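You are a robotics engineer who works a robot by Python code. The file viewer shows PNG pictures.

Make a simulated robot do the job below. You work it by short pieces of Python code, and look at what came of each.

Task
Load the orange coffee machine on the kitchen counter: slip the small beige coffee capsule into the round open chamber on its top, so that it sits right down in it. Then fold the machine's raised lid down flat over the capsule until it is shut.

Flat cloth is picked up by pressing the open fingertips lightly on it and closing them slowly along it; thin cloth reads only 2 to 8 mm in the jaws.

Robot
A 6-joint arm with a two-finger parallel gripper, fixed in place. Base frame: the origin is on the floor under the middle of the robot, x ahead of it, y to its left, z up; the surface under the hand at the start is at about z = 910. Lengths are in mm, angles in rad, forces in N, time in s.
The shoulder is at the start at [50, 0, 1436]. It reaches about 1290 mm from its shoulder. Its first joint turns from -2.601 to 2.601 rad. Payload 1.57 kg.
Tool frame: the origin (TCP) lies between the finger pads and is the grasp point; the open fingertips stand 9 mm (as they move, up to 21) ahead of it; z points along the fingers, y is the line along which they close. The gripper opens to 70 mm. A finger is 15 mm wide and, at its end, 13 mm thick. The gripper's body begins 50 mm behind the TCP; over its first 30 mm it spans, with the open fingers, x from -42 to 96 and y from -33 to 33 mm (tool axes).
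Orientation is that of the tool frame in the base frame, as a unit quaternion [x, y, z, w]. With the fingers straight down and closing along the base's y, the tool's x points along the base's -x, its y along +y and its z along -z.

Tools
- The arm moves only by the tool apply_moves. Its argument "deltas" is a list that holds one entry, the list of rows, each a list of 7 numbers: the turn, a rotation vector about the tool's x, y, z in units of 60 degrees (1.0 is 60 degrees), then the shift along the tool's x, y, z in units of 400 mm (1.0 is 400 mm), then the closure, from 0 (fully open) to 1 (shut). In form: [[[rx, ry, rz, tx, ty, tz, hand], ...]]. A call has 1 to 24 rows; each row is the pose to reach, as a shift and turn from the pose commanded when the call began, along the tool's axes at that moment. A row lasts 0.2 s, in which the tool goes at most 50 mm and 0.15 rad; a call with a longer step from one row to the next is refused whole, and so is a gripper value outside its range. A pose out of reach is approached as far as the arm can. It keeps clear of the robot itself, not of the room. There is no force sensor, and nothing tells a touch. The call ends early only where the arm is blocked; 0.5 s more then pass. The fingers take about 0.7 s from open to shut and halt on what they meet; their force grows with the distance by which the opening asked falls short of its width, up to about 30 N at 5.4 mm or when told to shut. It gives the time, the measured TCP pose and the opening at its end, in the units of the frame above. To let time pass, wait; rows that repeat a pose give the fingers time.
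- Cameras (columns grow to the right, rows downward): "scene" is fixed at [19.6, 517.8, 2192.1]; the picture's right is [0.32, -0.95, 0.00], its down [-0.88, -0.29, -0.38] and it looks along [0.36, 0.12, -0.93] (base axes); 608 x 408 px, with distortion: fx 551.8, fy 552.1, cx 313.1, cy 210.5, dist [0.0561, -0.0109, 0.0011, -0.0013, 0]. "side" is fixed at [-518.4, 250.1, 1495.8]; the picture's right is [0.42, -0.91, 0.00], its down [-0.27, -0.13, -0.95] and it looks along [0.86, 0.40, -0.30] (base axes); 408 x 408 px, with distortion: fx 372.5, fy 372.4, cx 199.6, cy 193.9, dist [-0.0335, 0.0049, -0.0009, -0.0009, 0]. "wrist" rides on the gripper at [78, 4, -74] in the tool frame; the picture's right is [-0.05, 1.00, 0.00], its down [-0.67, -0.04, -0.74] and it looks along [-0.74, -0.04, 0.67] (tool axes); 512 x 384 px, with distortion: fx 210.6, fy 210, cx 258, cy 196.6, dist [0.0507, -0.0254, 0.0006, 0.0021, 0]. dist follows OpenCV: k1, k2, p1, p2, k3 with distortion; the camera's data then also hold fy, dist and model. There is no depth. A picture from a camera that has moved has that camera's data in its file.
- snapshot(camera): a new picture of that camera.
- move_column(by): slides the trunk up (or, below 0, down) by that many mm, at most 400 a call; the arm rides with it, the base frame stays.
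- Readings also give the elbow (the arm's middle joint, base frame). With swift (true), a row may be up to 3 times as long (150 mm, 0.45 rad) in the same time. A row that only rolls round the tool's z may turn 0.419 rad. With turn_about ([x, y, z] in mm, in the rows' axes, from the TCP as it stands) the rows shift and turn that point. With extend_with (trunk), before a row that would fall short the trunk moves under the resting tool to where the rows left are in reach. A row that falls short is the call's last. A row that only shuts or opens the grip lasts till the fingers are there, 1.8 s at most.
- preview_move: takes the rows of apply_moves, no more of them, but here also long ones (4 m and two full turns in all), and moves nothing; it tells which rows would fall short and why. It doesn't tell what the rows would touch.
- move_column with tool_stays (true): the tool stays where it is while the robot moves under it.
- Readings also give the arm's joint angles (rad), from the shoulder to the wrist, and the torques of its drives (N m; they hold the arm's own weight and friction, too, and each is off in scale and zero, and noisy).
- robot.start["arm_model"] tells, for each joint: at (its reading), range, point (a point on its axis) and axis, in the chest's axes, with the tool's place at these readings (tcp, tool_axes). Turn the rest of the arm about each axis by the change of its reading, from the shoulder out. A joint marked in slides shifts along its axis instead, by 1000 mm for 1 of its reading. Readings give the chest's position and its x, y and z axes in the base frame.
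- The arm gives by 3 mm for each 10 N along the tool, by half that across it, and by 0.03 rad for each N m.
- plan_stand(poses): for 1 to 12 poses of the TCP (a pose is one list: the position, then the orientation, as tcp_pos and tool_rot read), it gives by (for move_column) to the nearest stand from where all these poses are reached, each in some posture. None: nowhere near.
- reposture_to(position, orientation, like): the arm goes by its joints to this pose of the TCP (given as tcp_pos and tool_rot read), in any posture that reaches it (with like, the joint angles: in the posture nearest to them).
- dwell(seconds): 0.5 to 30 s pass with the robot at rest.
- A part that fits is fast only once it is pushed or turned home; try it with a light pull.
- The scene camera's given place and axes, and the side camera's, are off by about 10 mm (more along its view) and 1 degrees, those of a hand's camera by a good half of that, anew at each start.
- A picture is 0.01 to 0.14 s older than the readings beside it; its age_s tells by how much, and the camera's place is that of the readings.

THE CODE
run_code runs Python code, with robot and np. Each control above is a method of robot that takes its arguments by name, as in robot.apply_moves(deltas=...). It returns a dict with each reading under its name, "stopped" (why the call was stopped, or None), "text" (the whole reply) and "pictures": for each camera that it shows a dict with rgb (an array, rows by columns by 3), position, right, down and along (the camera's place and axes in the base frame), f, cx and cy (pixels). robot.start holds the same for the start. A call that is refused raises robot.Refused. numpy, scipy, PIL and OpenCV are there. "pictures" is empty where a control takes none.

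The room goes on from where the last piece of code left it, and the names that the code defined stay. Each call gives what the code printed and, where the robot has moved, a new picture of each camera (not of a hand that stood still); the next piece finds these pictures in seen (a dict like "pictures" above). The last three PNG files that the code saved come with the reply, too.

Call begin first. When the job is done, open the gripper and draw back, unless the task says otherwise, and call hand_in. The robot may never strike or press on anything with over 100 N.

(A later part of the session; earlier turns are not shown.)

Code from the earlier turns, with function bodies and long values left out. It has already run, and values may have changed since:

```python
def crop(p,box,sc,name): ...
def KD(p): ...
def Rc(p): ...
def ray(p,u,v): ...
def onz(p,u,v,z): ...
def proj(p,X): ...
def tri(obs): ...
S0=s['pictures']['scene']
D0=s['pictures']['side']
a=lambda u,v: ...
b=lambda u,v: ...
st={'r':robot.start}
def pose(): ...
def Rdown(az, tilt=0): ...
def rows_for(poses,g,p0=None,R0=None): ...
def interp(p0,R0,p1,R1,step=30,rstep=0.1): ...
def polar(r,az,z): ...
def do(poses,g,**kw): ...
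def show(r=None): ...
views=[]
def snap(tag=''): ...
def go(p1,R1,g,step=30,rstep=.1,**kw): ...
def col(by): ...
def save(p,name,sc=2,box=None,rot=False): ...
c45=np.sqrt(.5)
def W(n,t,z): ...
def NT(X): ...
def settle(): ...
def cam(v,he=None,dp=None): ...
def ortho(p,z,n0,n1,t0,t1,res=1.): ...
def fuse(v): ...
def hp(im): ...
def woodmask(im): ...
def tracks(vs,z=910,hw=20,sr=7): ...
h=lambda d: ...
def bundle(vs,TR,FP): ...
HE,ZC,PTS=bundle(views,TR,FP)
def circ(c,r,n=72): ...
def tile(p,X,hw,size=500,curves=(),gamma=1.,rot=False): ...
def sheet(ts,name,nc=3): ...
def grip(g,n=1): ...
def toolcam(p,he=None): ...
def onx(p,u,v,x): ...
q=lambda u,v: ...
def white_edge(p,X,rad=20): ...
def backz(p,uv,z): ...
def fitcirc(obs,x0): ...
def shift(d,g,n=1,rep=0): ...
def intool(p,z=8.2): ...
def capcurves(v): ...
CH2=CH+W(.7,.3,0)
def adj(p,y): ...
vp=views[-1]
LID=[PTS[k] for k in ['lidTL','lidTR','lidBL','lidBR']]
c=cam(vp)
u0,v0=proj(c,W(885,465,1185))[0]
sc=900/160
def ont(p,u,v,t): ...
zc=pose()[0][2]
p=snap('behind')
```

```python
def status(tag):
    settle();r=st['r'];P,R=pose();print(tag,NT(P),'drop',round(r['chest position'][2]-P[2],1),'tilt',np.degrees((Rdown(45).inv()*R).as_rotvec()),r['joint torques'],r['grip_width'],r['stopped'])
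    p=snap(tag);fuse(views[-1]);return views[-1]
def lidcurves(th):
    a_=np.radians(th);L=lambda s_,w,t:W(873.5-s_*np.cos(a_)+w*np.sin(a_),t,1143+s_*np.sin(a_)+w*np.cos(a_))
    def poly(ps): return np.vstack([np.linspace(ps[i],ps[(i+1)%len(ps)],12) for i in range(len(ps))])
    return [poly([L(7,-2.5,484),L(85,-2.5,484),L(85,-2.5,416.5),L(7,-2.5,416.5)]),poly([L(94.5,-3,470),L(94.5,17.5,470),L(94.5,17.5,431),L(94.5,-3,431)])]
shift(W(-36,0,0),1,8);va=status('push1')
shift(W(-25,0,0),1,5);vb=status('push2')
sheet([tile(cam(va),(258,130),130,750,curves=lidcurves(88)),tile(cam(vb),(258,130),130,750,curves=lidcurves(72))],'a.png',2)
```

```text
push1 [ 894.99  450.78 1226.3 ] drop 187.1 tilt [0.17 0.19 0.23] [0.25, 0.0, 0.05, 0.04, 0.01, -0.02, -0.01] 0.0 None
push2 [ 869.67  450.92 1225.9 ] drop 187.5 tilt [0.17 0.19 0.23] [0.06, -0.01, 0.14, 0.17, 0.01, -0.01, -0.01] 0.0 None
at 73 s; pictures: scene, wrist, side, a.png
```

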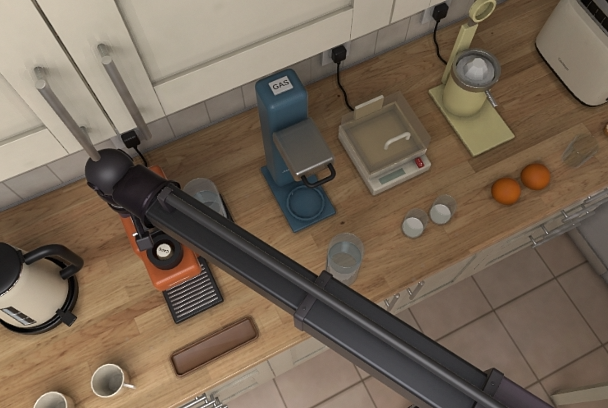

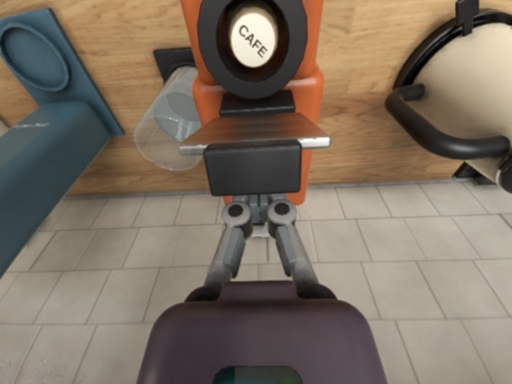

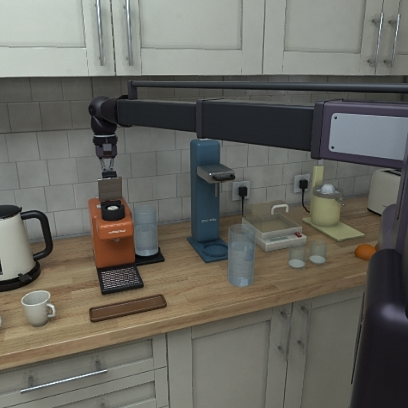

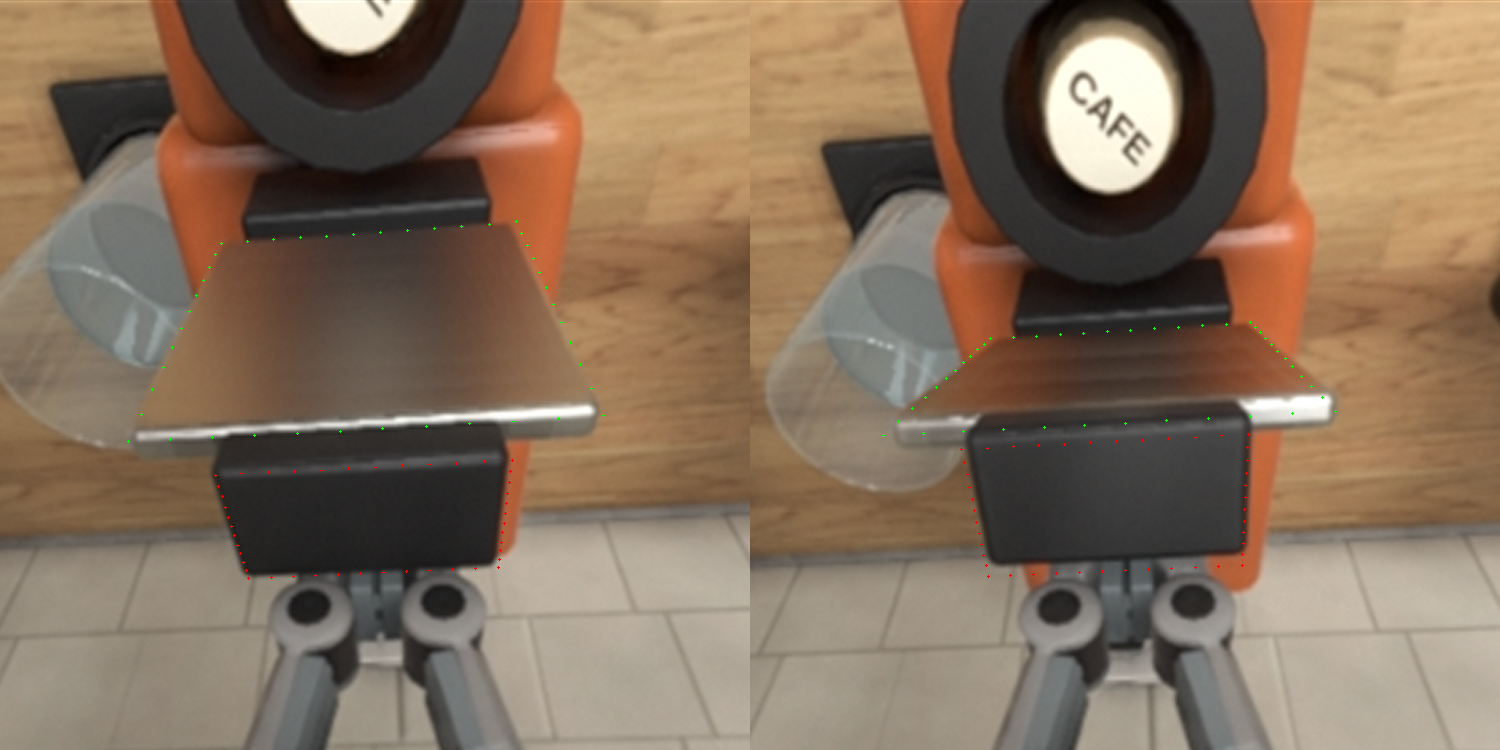

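```python
def ton(n,g=1):
    d=n-NT(pose()[0])[0];shift(W(d,0,0),g,max(1,int(abs(d)/4)))
def toz(z): col(z-pose()[0][2])
ton(853);toz(1219);ton(840);va=status('p3')
toz(1207);ton(831);vb=status('p4')
sheet([tile(cam(va),(258,130),130,750,curves=lidcurves(50)),tile(cam(vb),(258,130),130,750,curves=lidcurves(39))],'a.png',2)
```

```text
p3 [ 839.55  450.78 1219.2 ] drop 186.1 tilt [0.06 0.15 0.23] [0.38, 0.0, 0.13, 0.13, 0.01, -0.02, 0.0] 0.0 None
p4 [ 830.85  450.85 1207.1 ] drop 187.4 tilt [0.06 0.15 0.23] [-0.4, 0.02, 0.22, 0.22, 0.02, -0.04, 0.04] 0.0 None
at 79 s; pictures: scene, wrist, side, a.png
```

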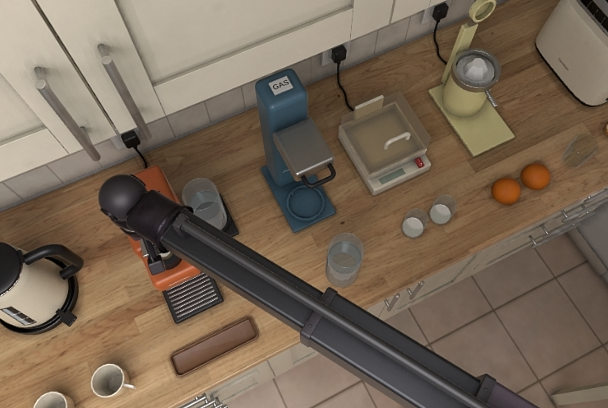

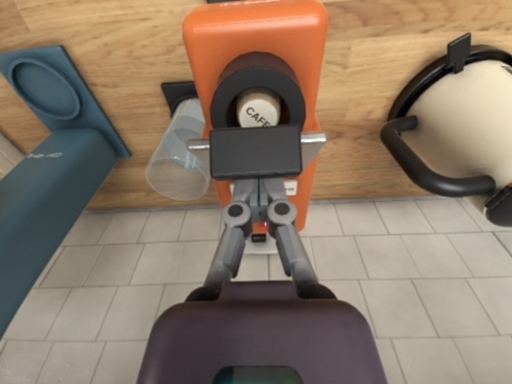

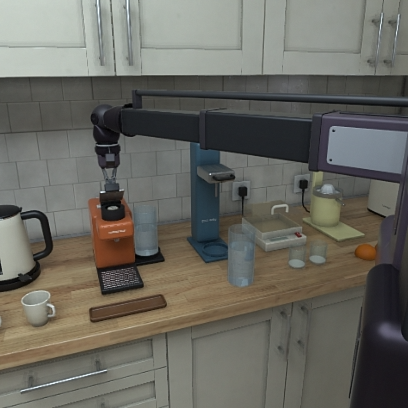

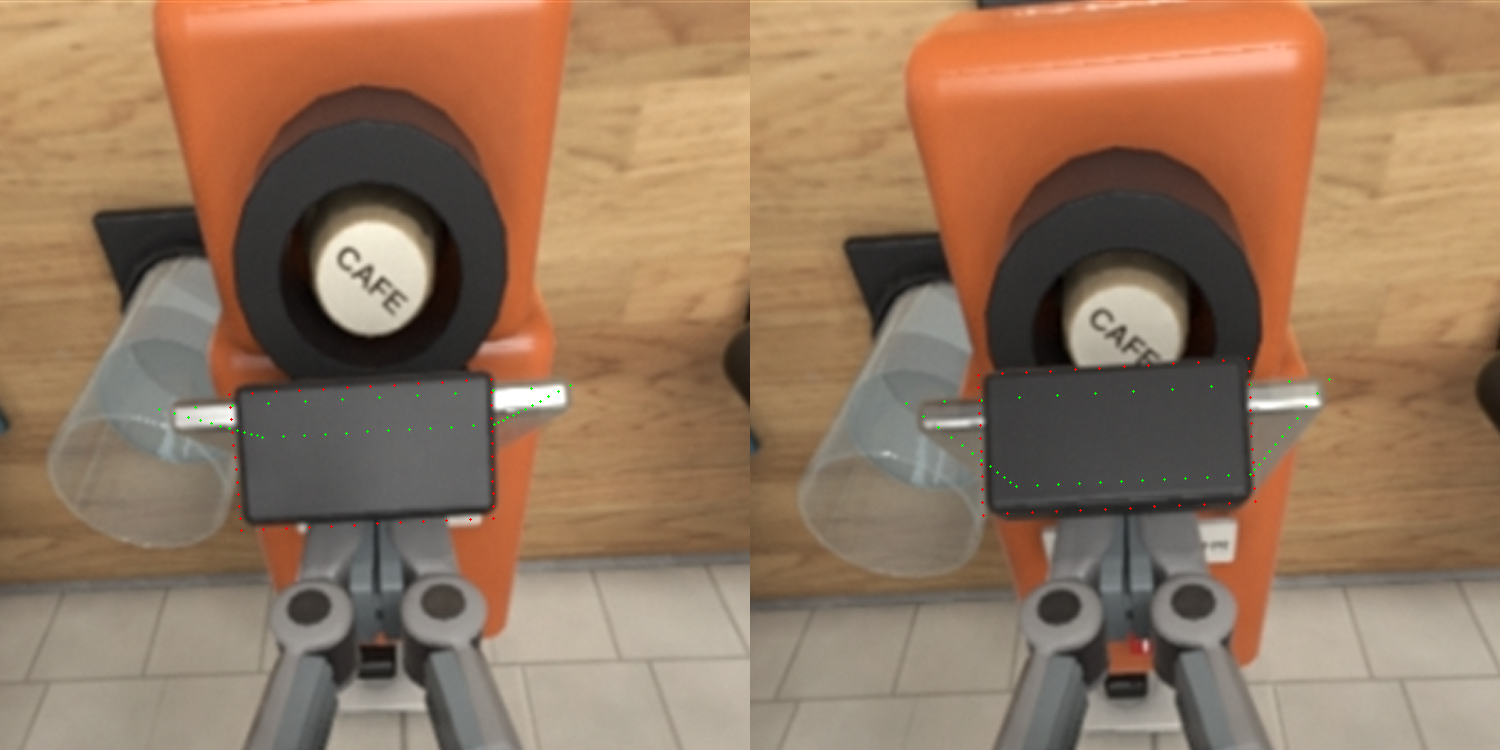

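```python
toz(1193);ton(823);toz(1183);ton(818);va=status('p5')
toz(1172);vb=status('p6')
sheet([tile(cam(va),(258,130),130,750,curves=lidcurves(16)),tile(cam(vb),(258,130),130,750,curves=lidcurves(6))],'a.png',2)
save(robot.snapshot(camera='side')['pictures']['side'],'b.png',8,(70,140,170,240))
```

```text
p5 [ 818.97  450.   1183.5 ] drop 185.3 tilt [0.06 0.15 0.23] [0.05, -0.02, 0.13, 0.19, 0.03, -0.03, 0.0] 0.0 None
p6 [ 817.91  450.78 1171.6 ] drop 186.7 tilt [0.06 0.15 0.23] [0.0, -0.04, 0.0, -0.25, 0.01, 0.0, 0.0] 0.0 None
at 83 s; pictures: scene, wrist, side, a.png, b.png
```

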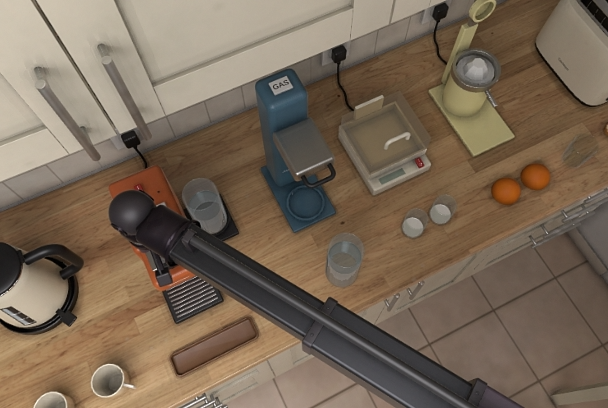

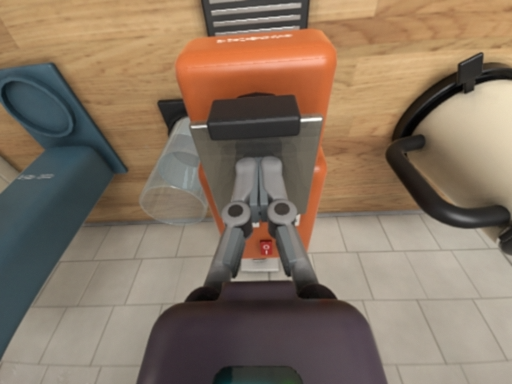

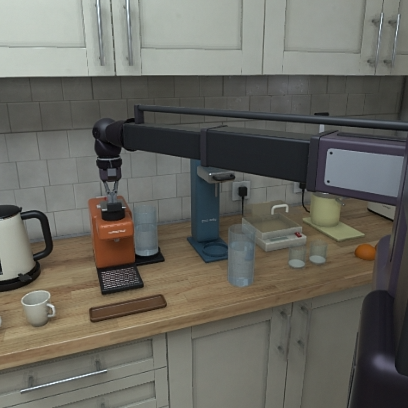

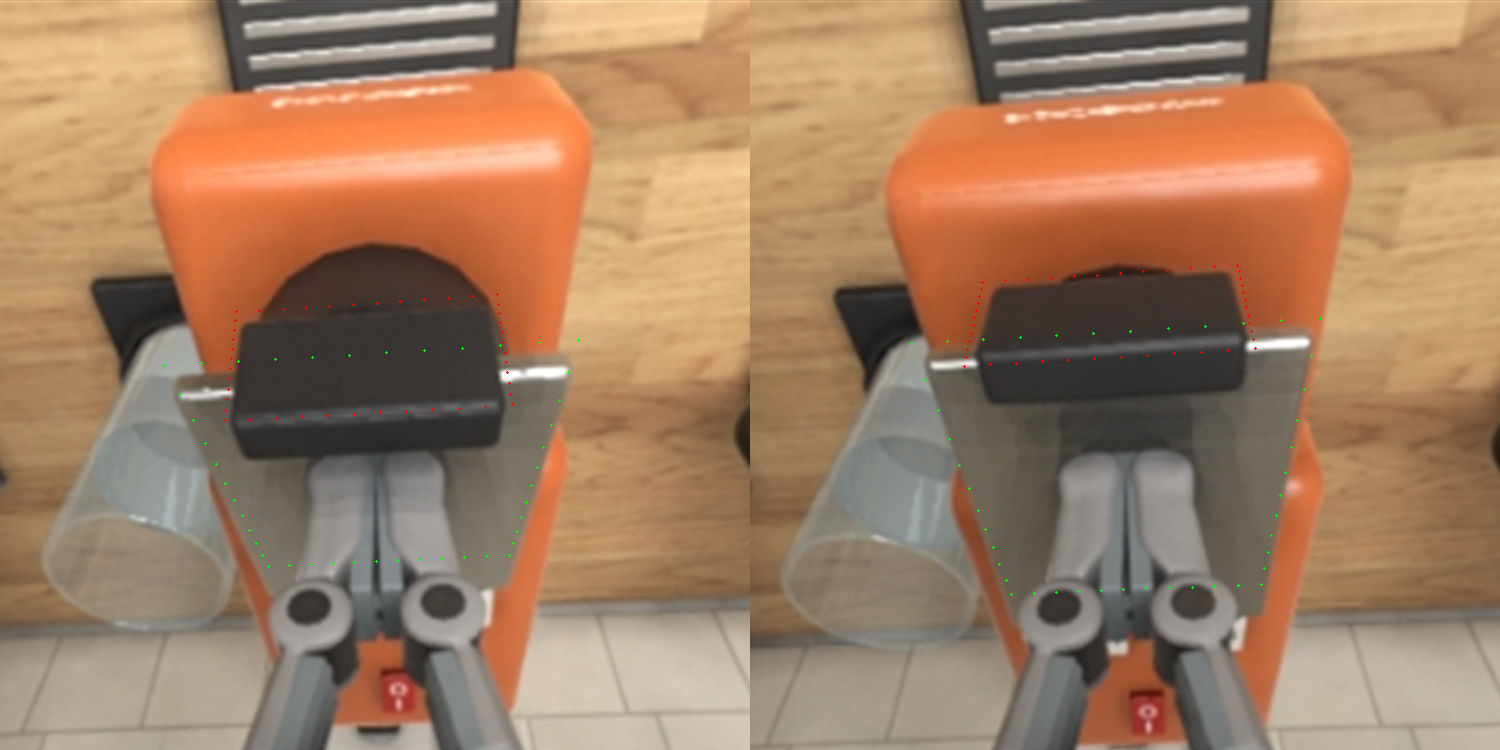

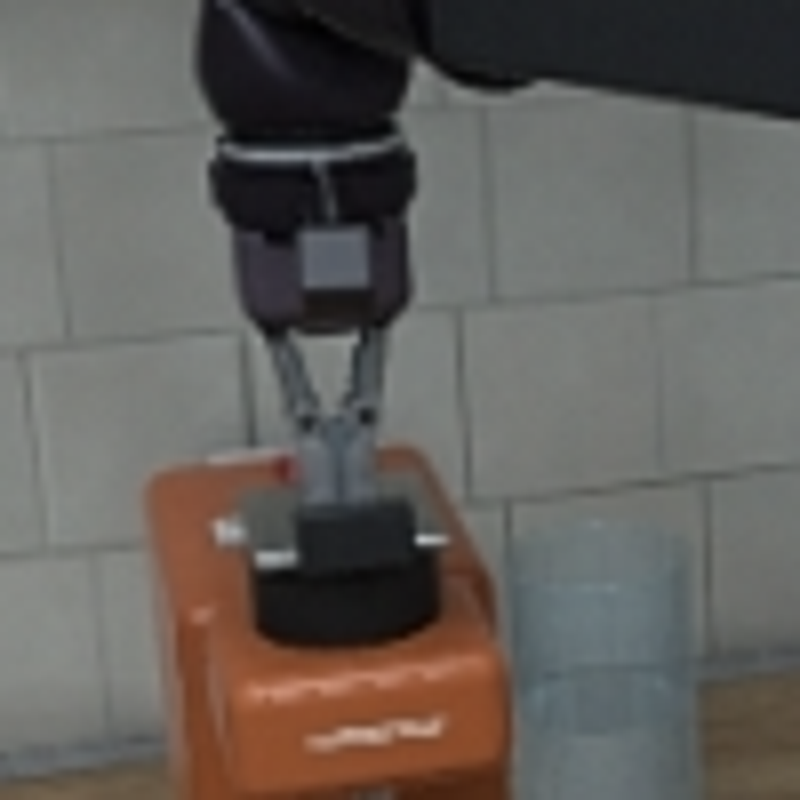

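```python
vs=[]
for i in range(3):
    col(-2.5);vs.append(status(f'press{i}'));print(st['r']['chest position'],NT(vs[-1]['P']))
sheet([tile(cam(v),(258,130),100,600,curves=lidcurves(0)+[circ(CH2-[0,0,28],33)]) for v in vs],'a.png',3)
```

```text
press0 [ 818.55  450.99 1168.7 ] drop 187.3 tilt [0.06 0.15 0.23] [-0.07, -0.01, -0.04, -0.17, 0.04, -0.04, 0.0] 0.0 None
[0.4, -0.0, 1356.0] [ 818.41  450.82 1168.74]
press1 [ 818.48  450.92 1168.5 ] drop 185.3 tilt [0.   0.   0.23] [0.74, 0.0, -3.32, -3.81, -0.17, -0.74, 0.0] 0.0 None
[-0.2, -3.1, 1353.8] [ 818.23  450.5  1168.24]
STOPPED the arm was blocked; the commanded pose is now the measured one
press2 [ 818.41  450.85 1168.5 ] drop 184.0 tilt [-0.49 -0.32  0.23] [0.59, 0.02, 1.63, 1.86, -0.2, 0.37, -0.01] 0.0 None
[-1.2, -3.6, 1352.5] [ 818.59  450.54 1168.41]
at 87 s; pictures: scene, wrist, side, a.png
```

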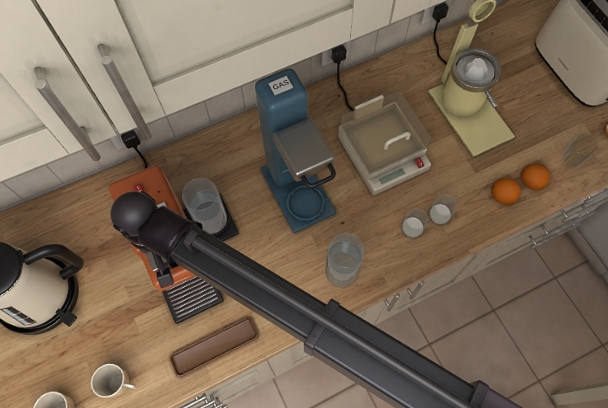

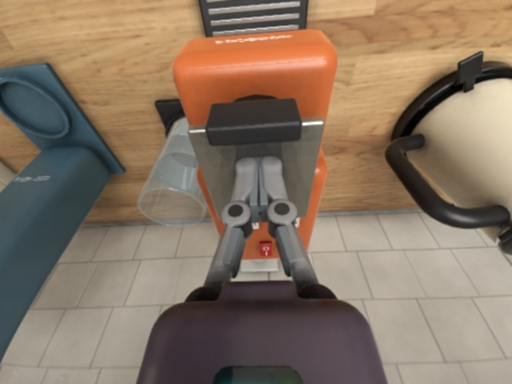

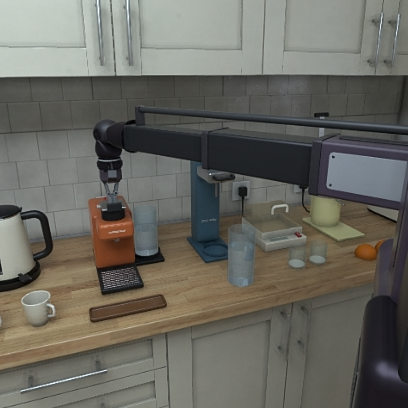

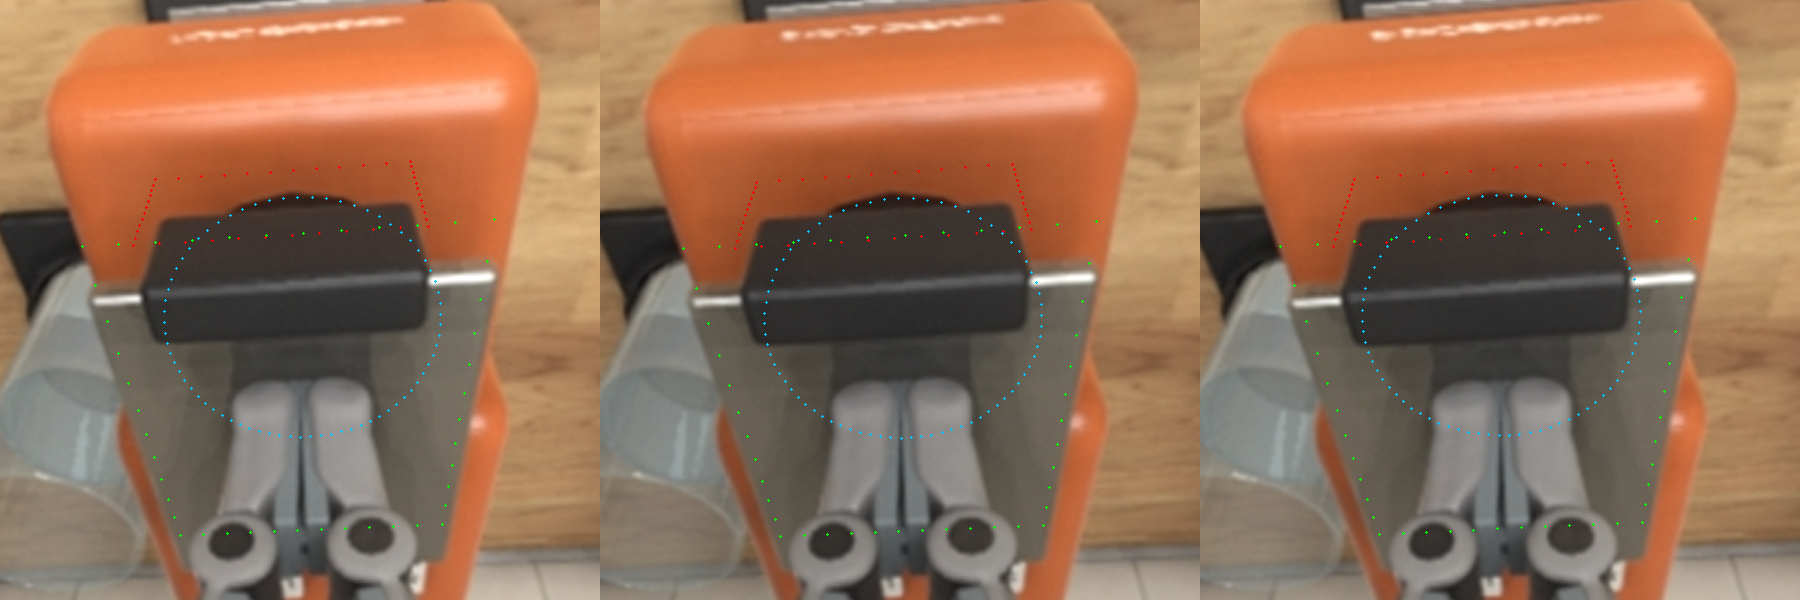

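```python
col(40);va=status('up')
zc=pose()[0][2]
go(W(825,545,zc),Rdown(10),1,step=20)
grip(0)
go(W(828,560,zc),Rdown(-40),0,step=20);vb=status('side1')
save(vb['p'],'a.png',2)
sheet([tile(cam(va),W(828,450,1145),90,750,gamma=.7),tile(cam(vb),W(828,450,1145),70,750,gamma=.7)],'b.png',2)
```

```text
up [ 821.73  451.49 1205.4 ] drop 186.4 tilt [-0.23 -0.34  0.23] [0.1, -0.01, -0.01, -0.01, 0.02, -0.01, 0.0] 0.0 None
side1 [ 828.59  560.03 1204.5 ] drop 187.3 tilt [-0.21  0.18 84.62] [0.11, 0.0, 0.0, 0.0, 0.01, 0.01, -0.03] 70.0 None
at 94 s; pictures: scene, wrist, side, a.png, b.png
```

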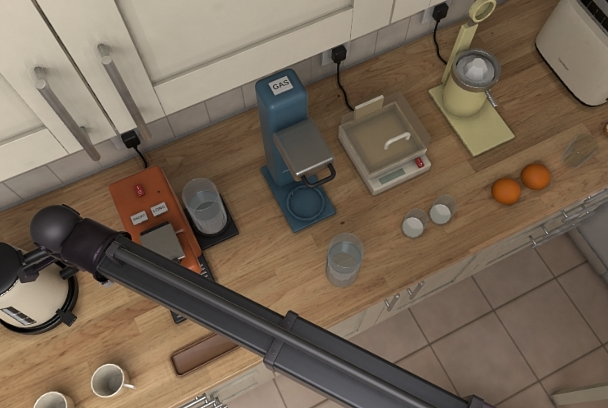

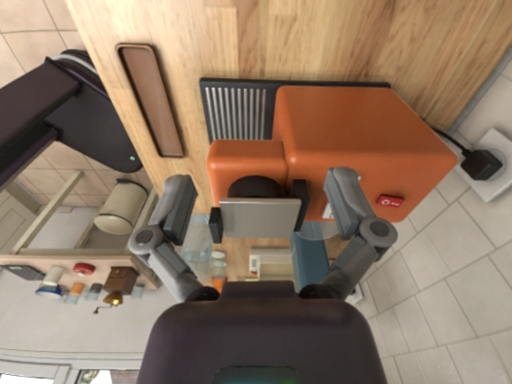

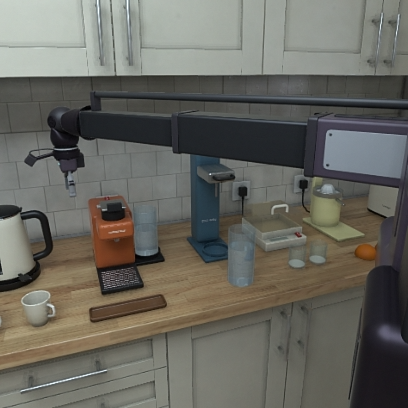

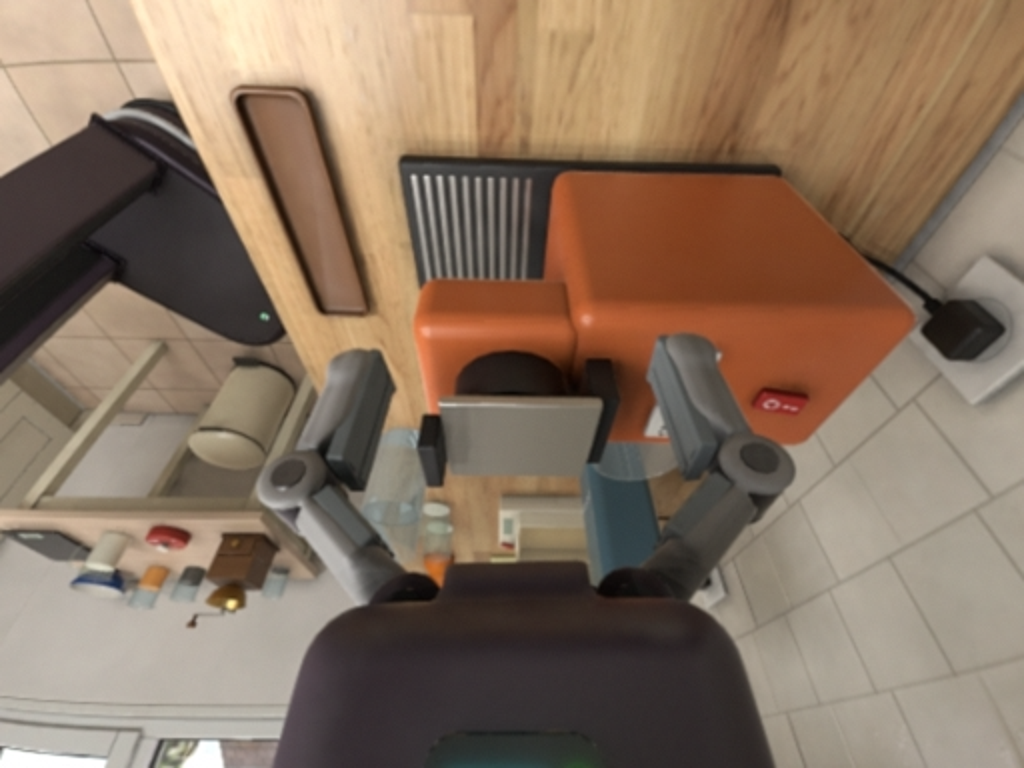

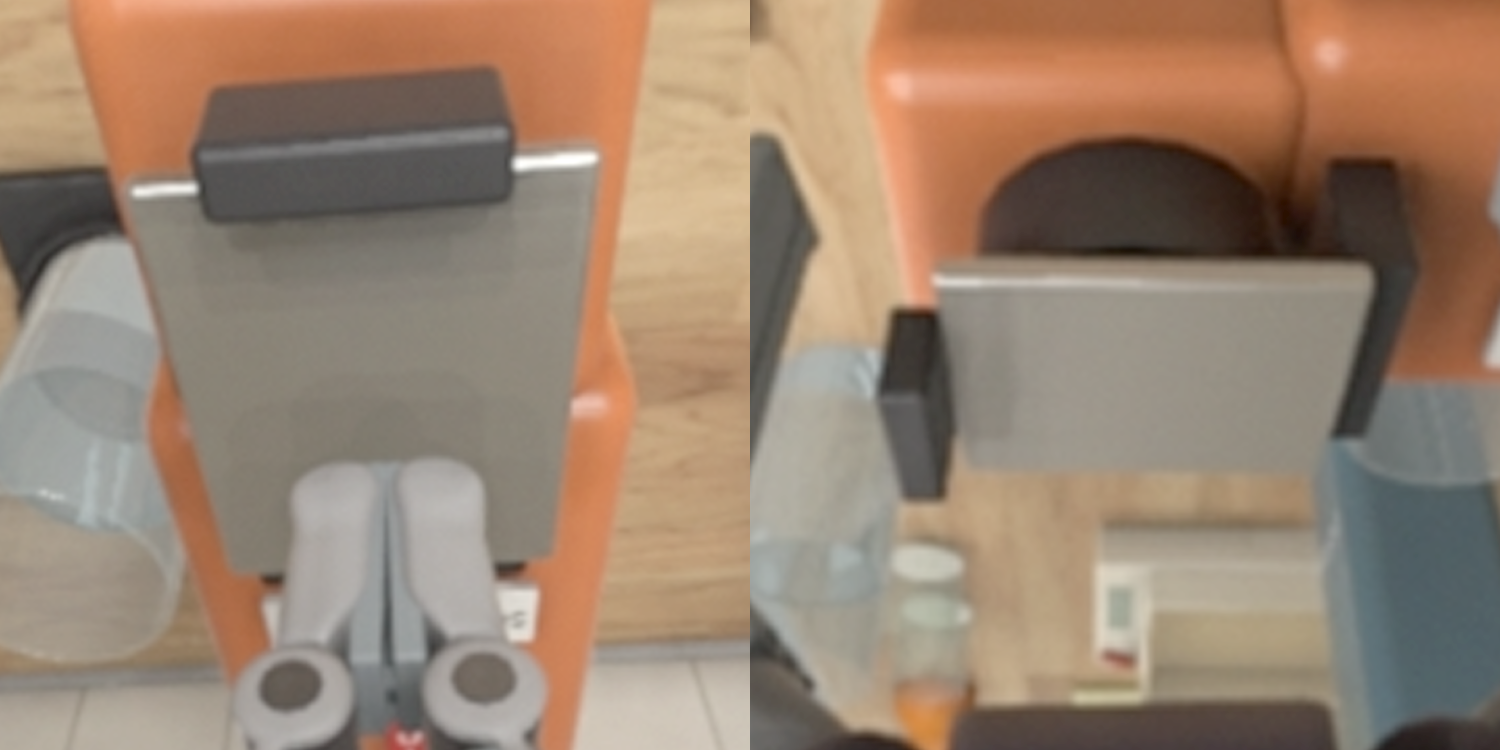

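```python
c=cam(vb);u0,v0=proj(c,W(828,450,1145))[0];sc=750/140
for nm,(u,v),t in [('near top front',(937-750,281),484),('near top back',(1368-750,286),484),('near low front',(940-750,258),484),('near low back',(1366-750,259),484),('far front',(966-750,468),416.5),('far back',(1326-750,471),416.5),('head front',(905-750,86),497),('head back',(1270-750,88),497)]:
    print(nm,NT(ont(c,u0+(u-375)/sc,v0+(v-375)/sc,t)))
go(W(740,560,zc),Rdown(10),0,step=25)
col(40);zc=pose()[0][2]
go(W(670,440,zc),Rdown(45),0,step=25);vf=status('final')
sheet([tile(cam(v),W(828,450,1100),120,750,curves=[circ(CH2-[0,0,28],33),np.array([PTS['trayL'],PTS['trayR'],PTS['sw']])]) for v in (views[1],vf)],'a.png',2)
go(polar(560,70,zc),Rdown(70),0,step=30);settle();show()
ps=robot.snapshot(camera='scene')['pictures']['scene'];pd=robot.snapshot(camera='side')['pictures']['side']
sheet([tile(S0,(150,270),140,750),tile(ps,(150,270),140,750),tile(D0,(100,245),90,750),tile(pd,(100,245),90,750)],'b.png',2)
```

```text
near top front [ 793.79  484.   1149.13]
near top back [ 871.05  484.   1148.48]
near low front [ 793.7   484.   1143.68]
near low back [ 871.57  484.   1142.01]
far front [ 793.16  416.5  1147.39]
far back [ 874.09  416.5  1146.86]
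head front [ 784.75  497.   1111.53]
head back [ 854.89  497.   1109.67]
final [ 671.4   440.46 1245.4 ] drop 186.0 tilt [-0.26  0.02  0.44] [-0.14, 0.02, 0.08, 0.08, 0.02, -0.04, 0.03] 70.0 None
{'time': 102.7, 'tcp_pos': [242.8, 525.0, 1244.5], 'tool_rot': [-0.575, 0.818, 0.0, 0.002], 'grip_width': 70.0, 'joint angles': [-1.22, 0.0, 0.033, 0.045, -0.002, -1.569, -0.007], 'joint torques': [-0.31, 0.02, 0.03, 0.04, 0.0, -0.04, 0.02], 'chest position': [1.0, -0.8, 1431.2], 'stopped': None}
at 103 s; pictures: scene, wrist, side, a.png, b.png
```

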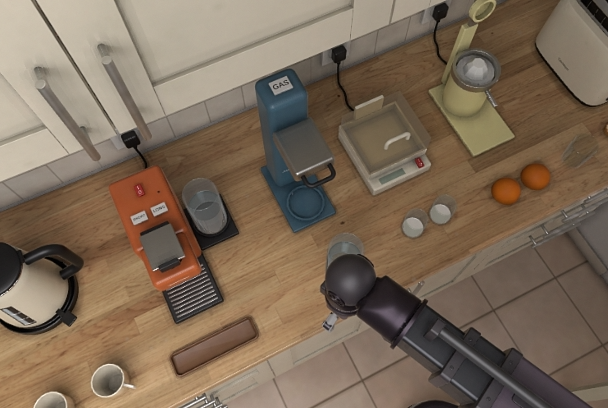

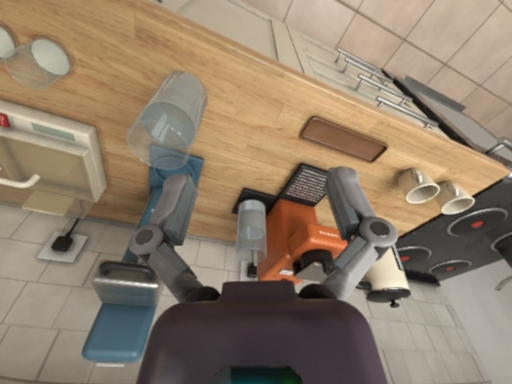

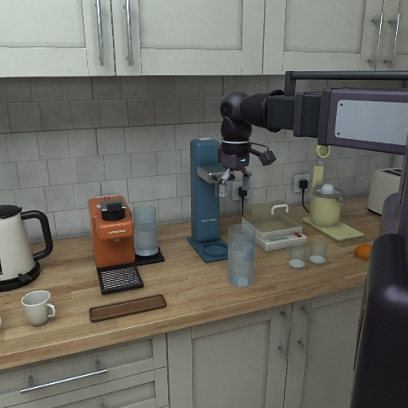

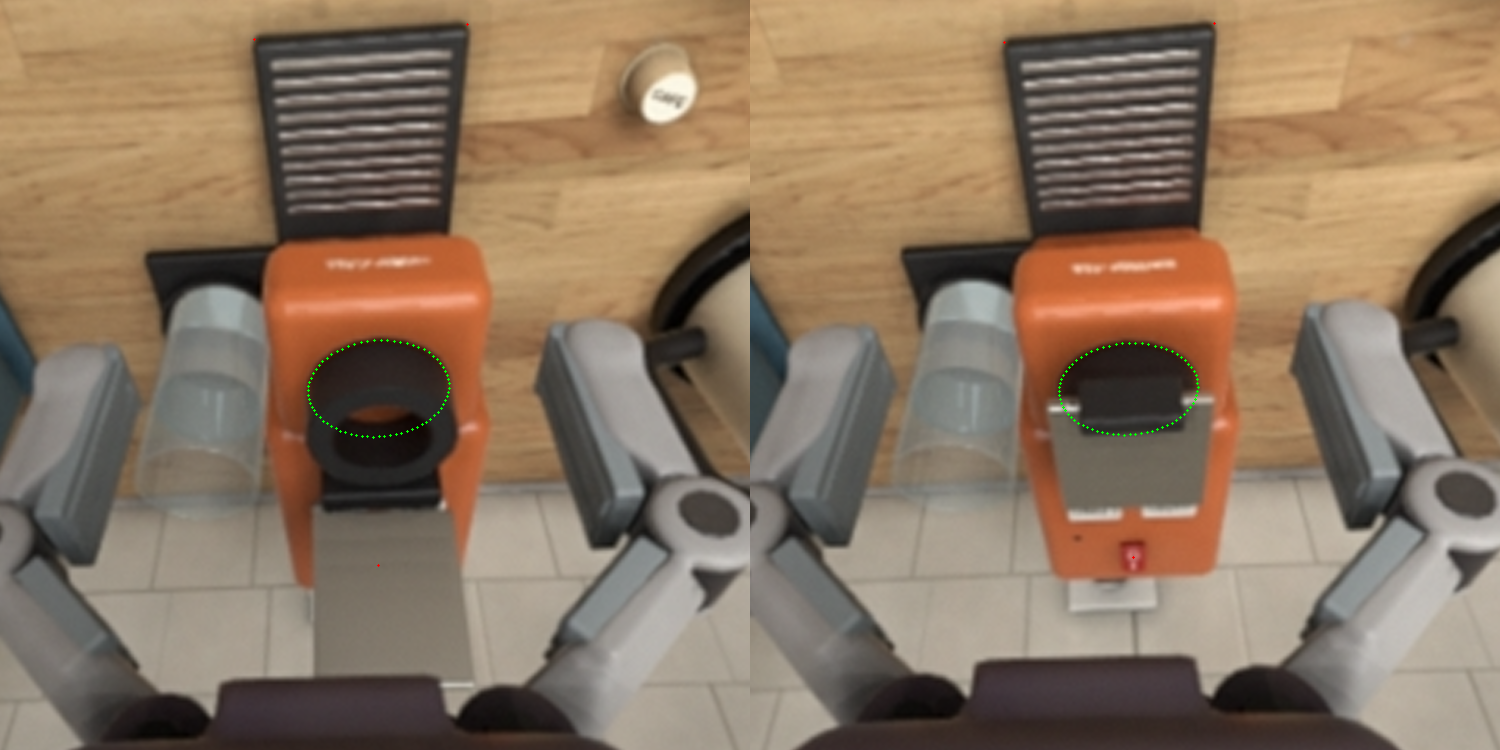

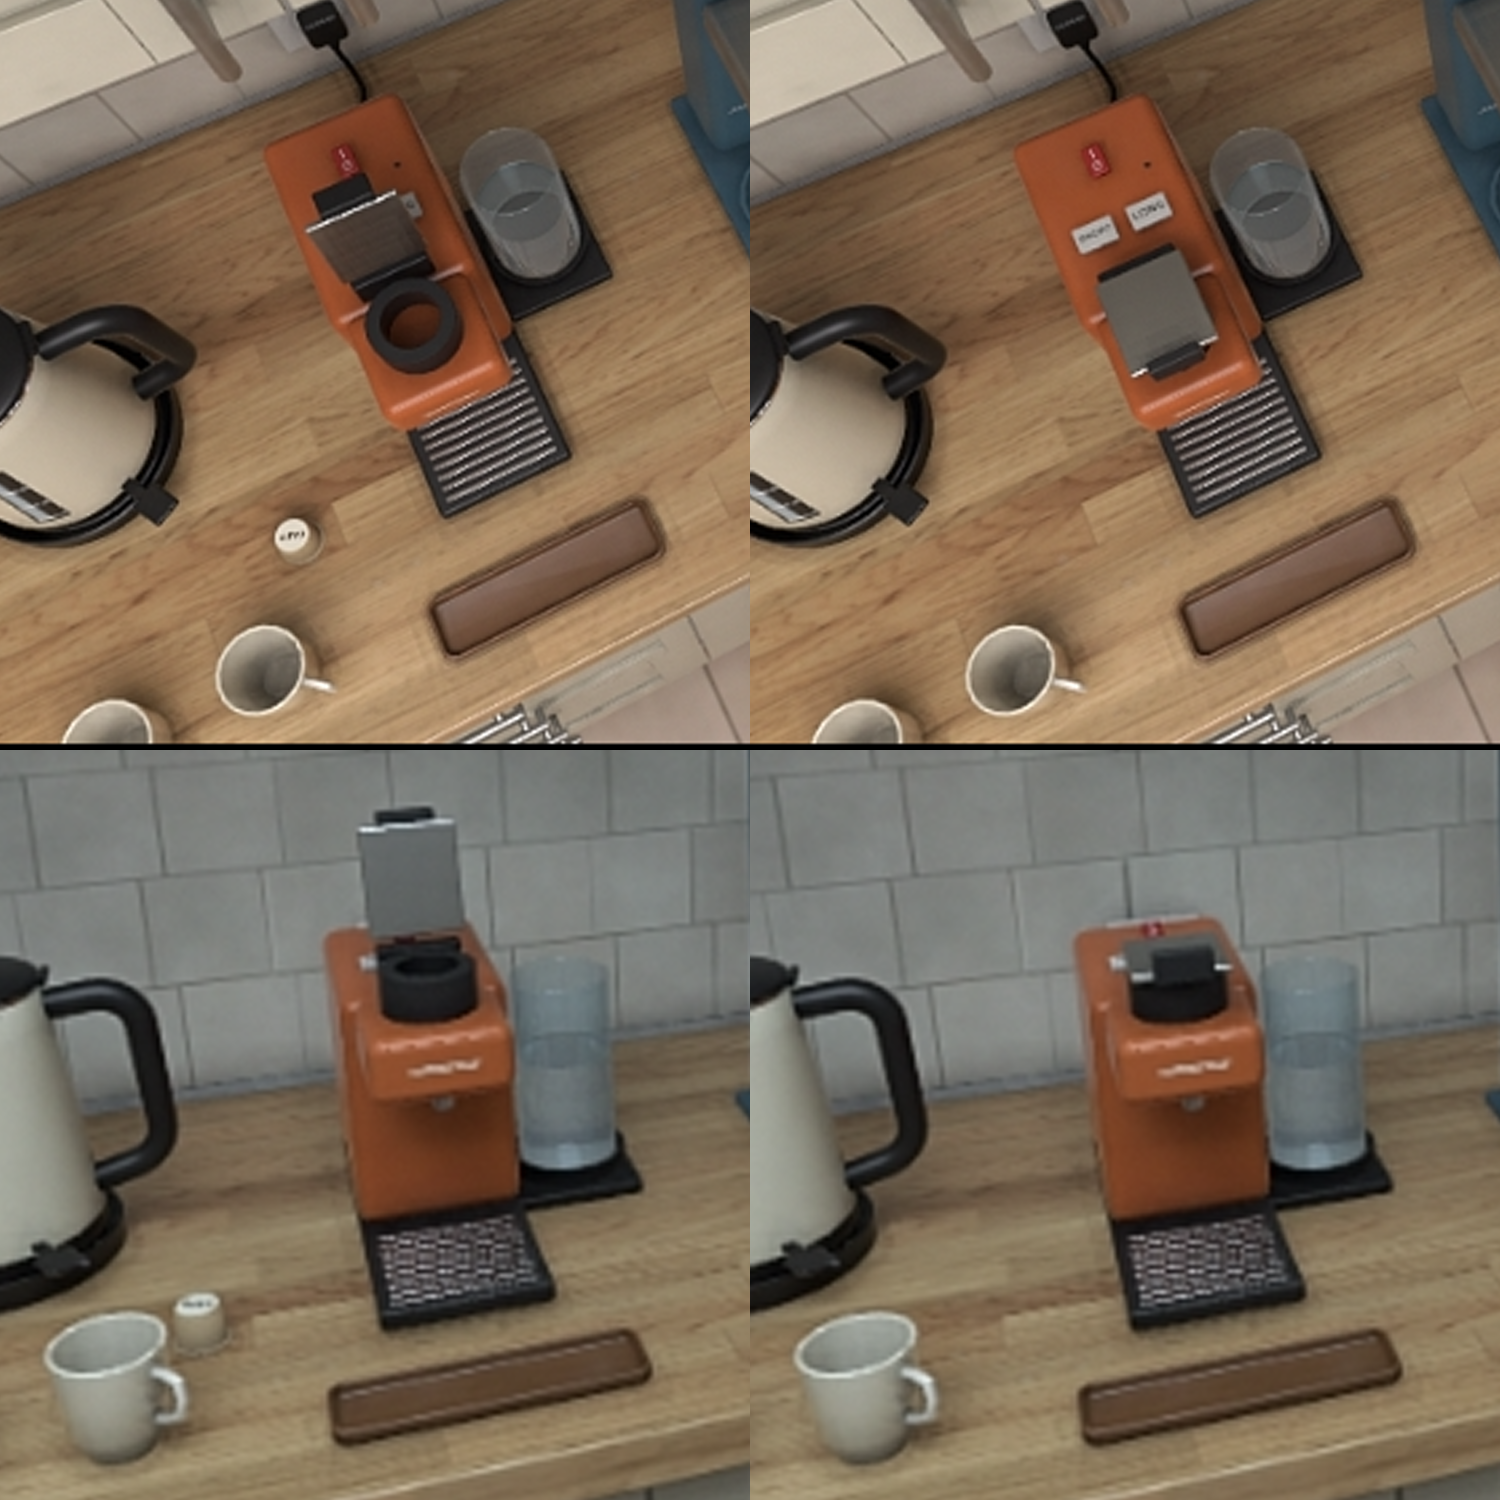

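Request:
hand_in()

```text
Handed in.
```

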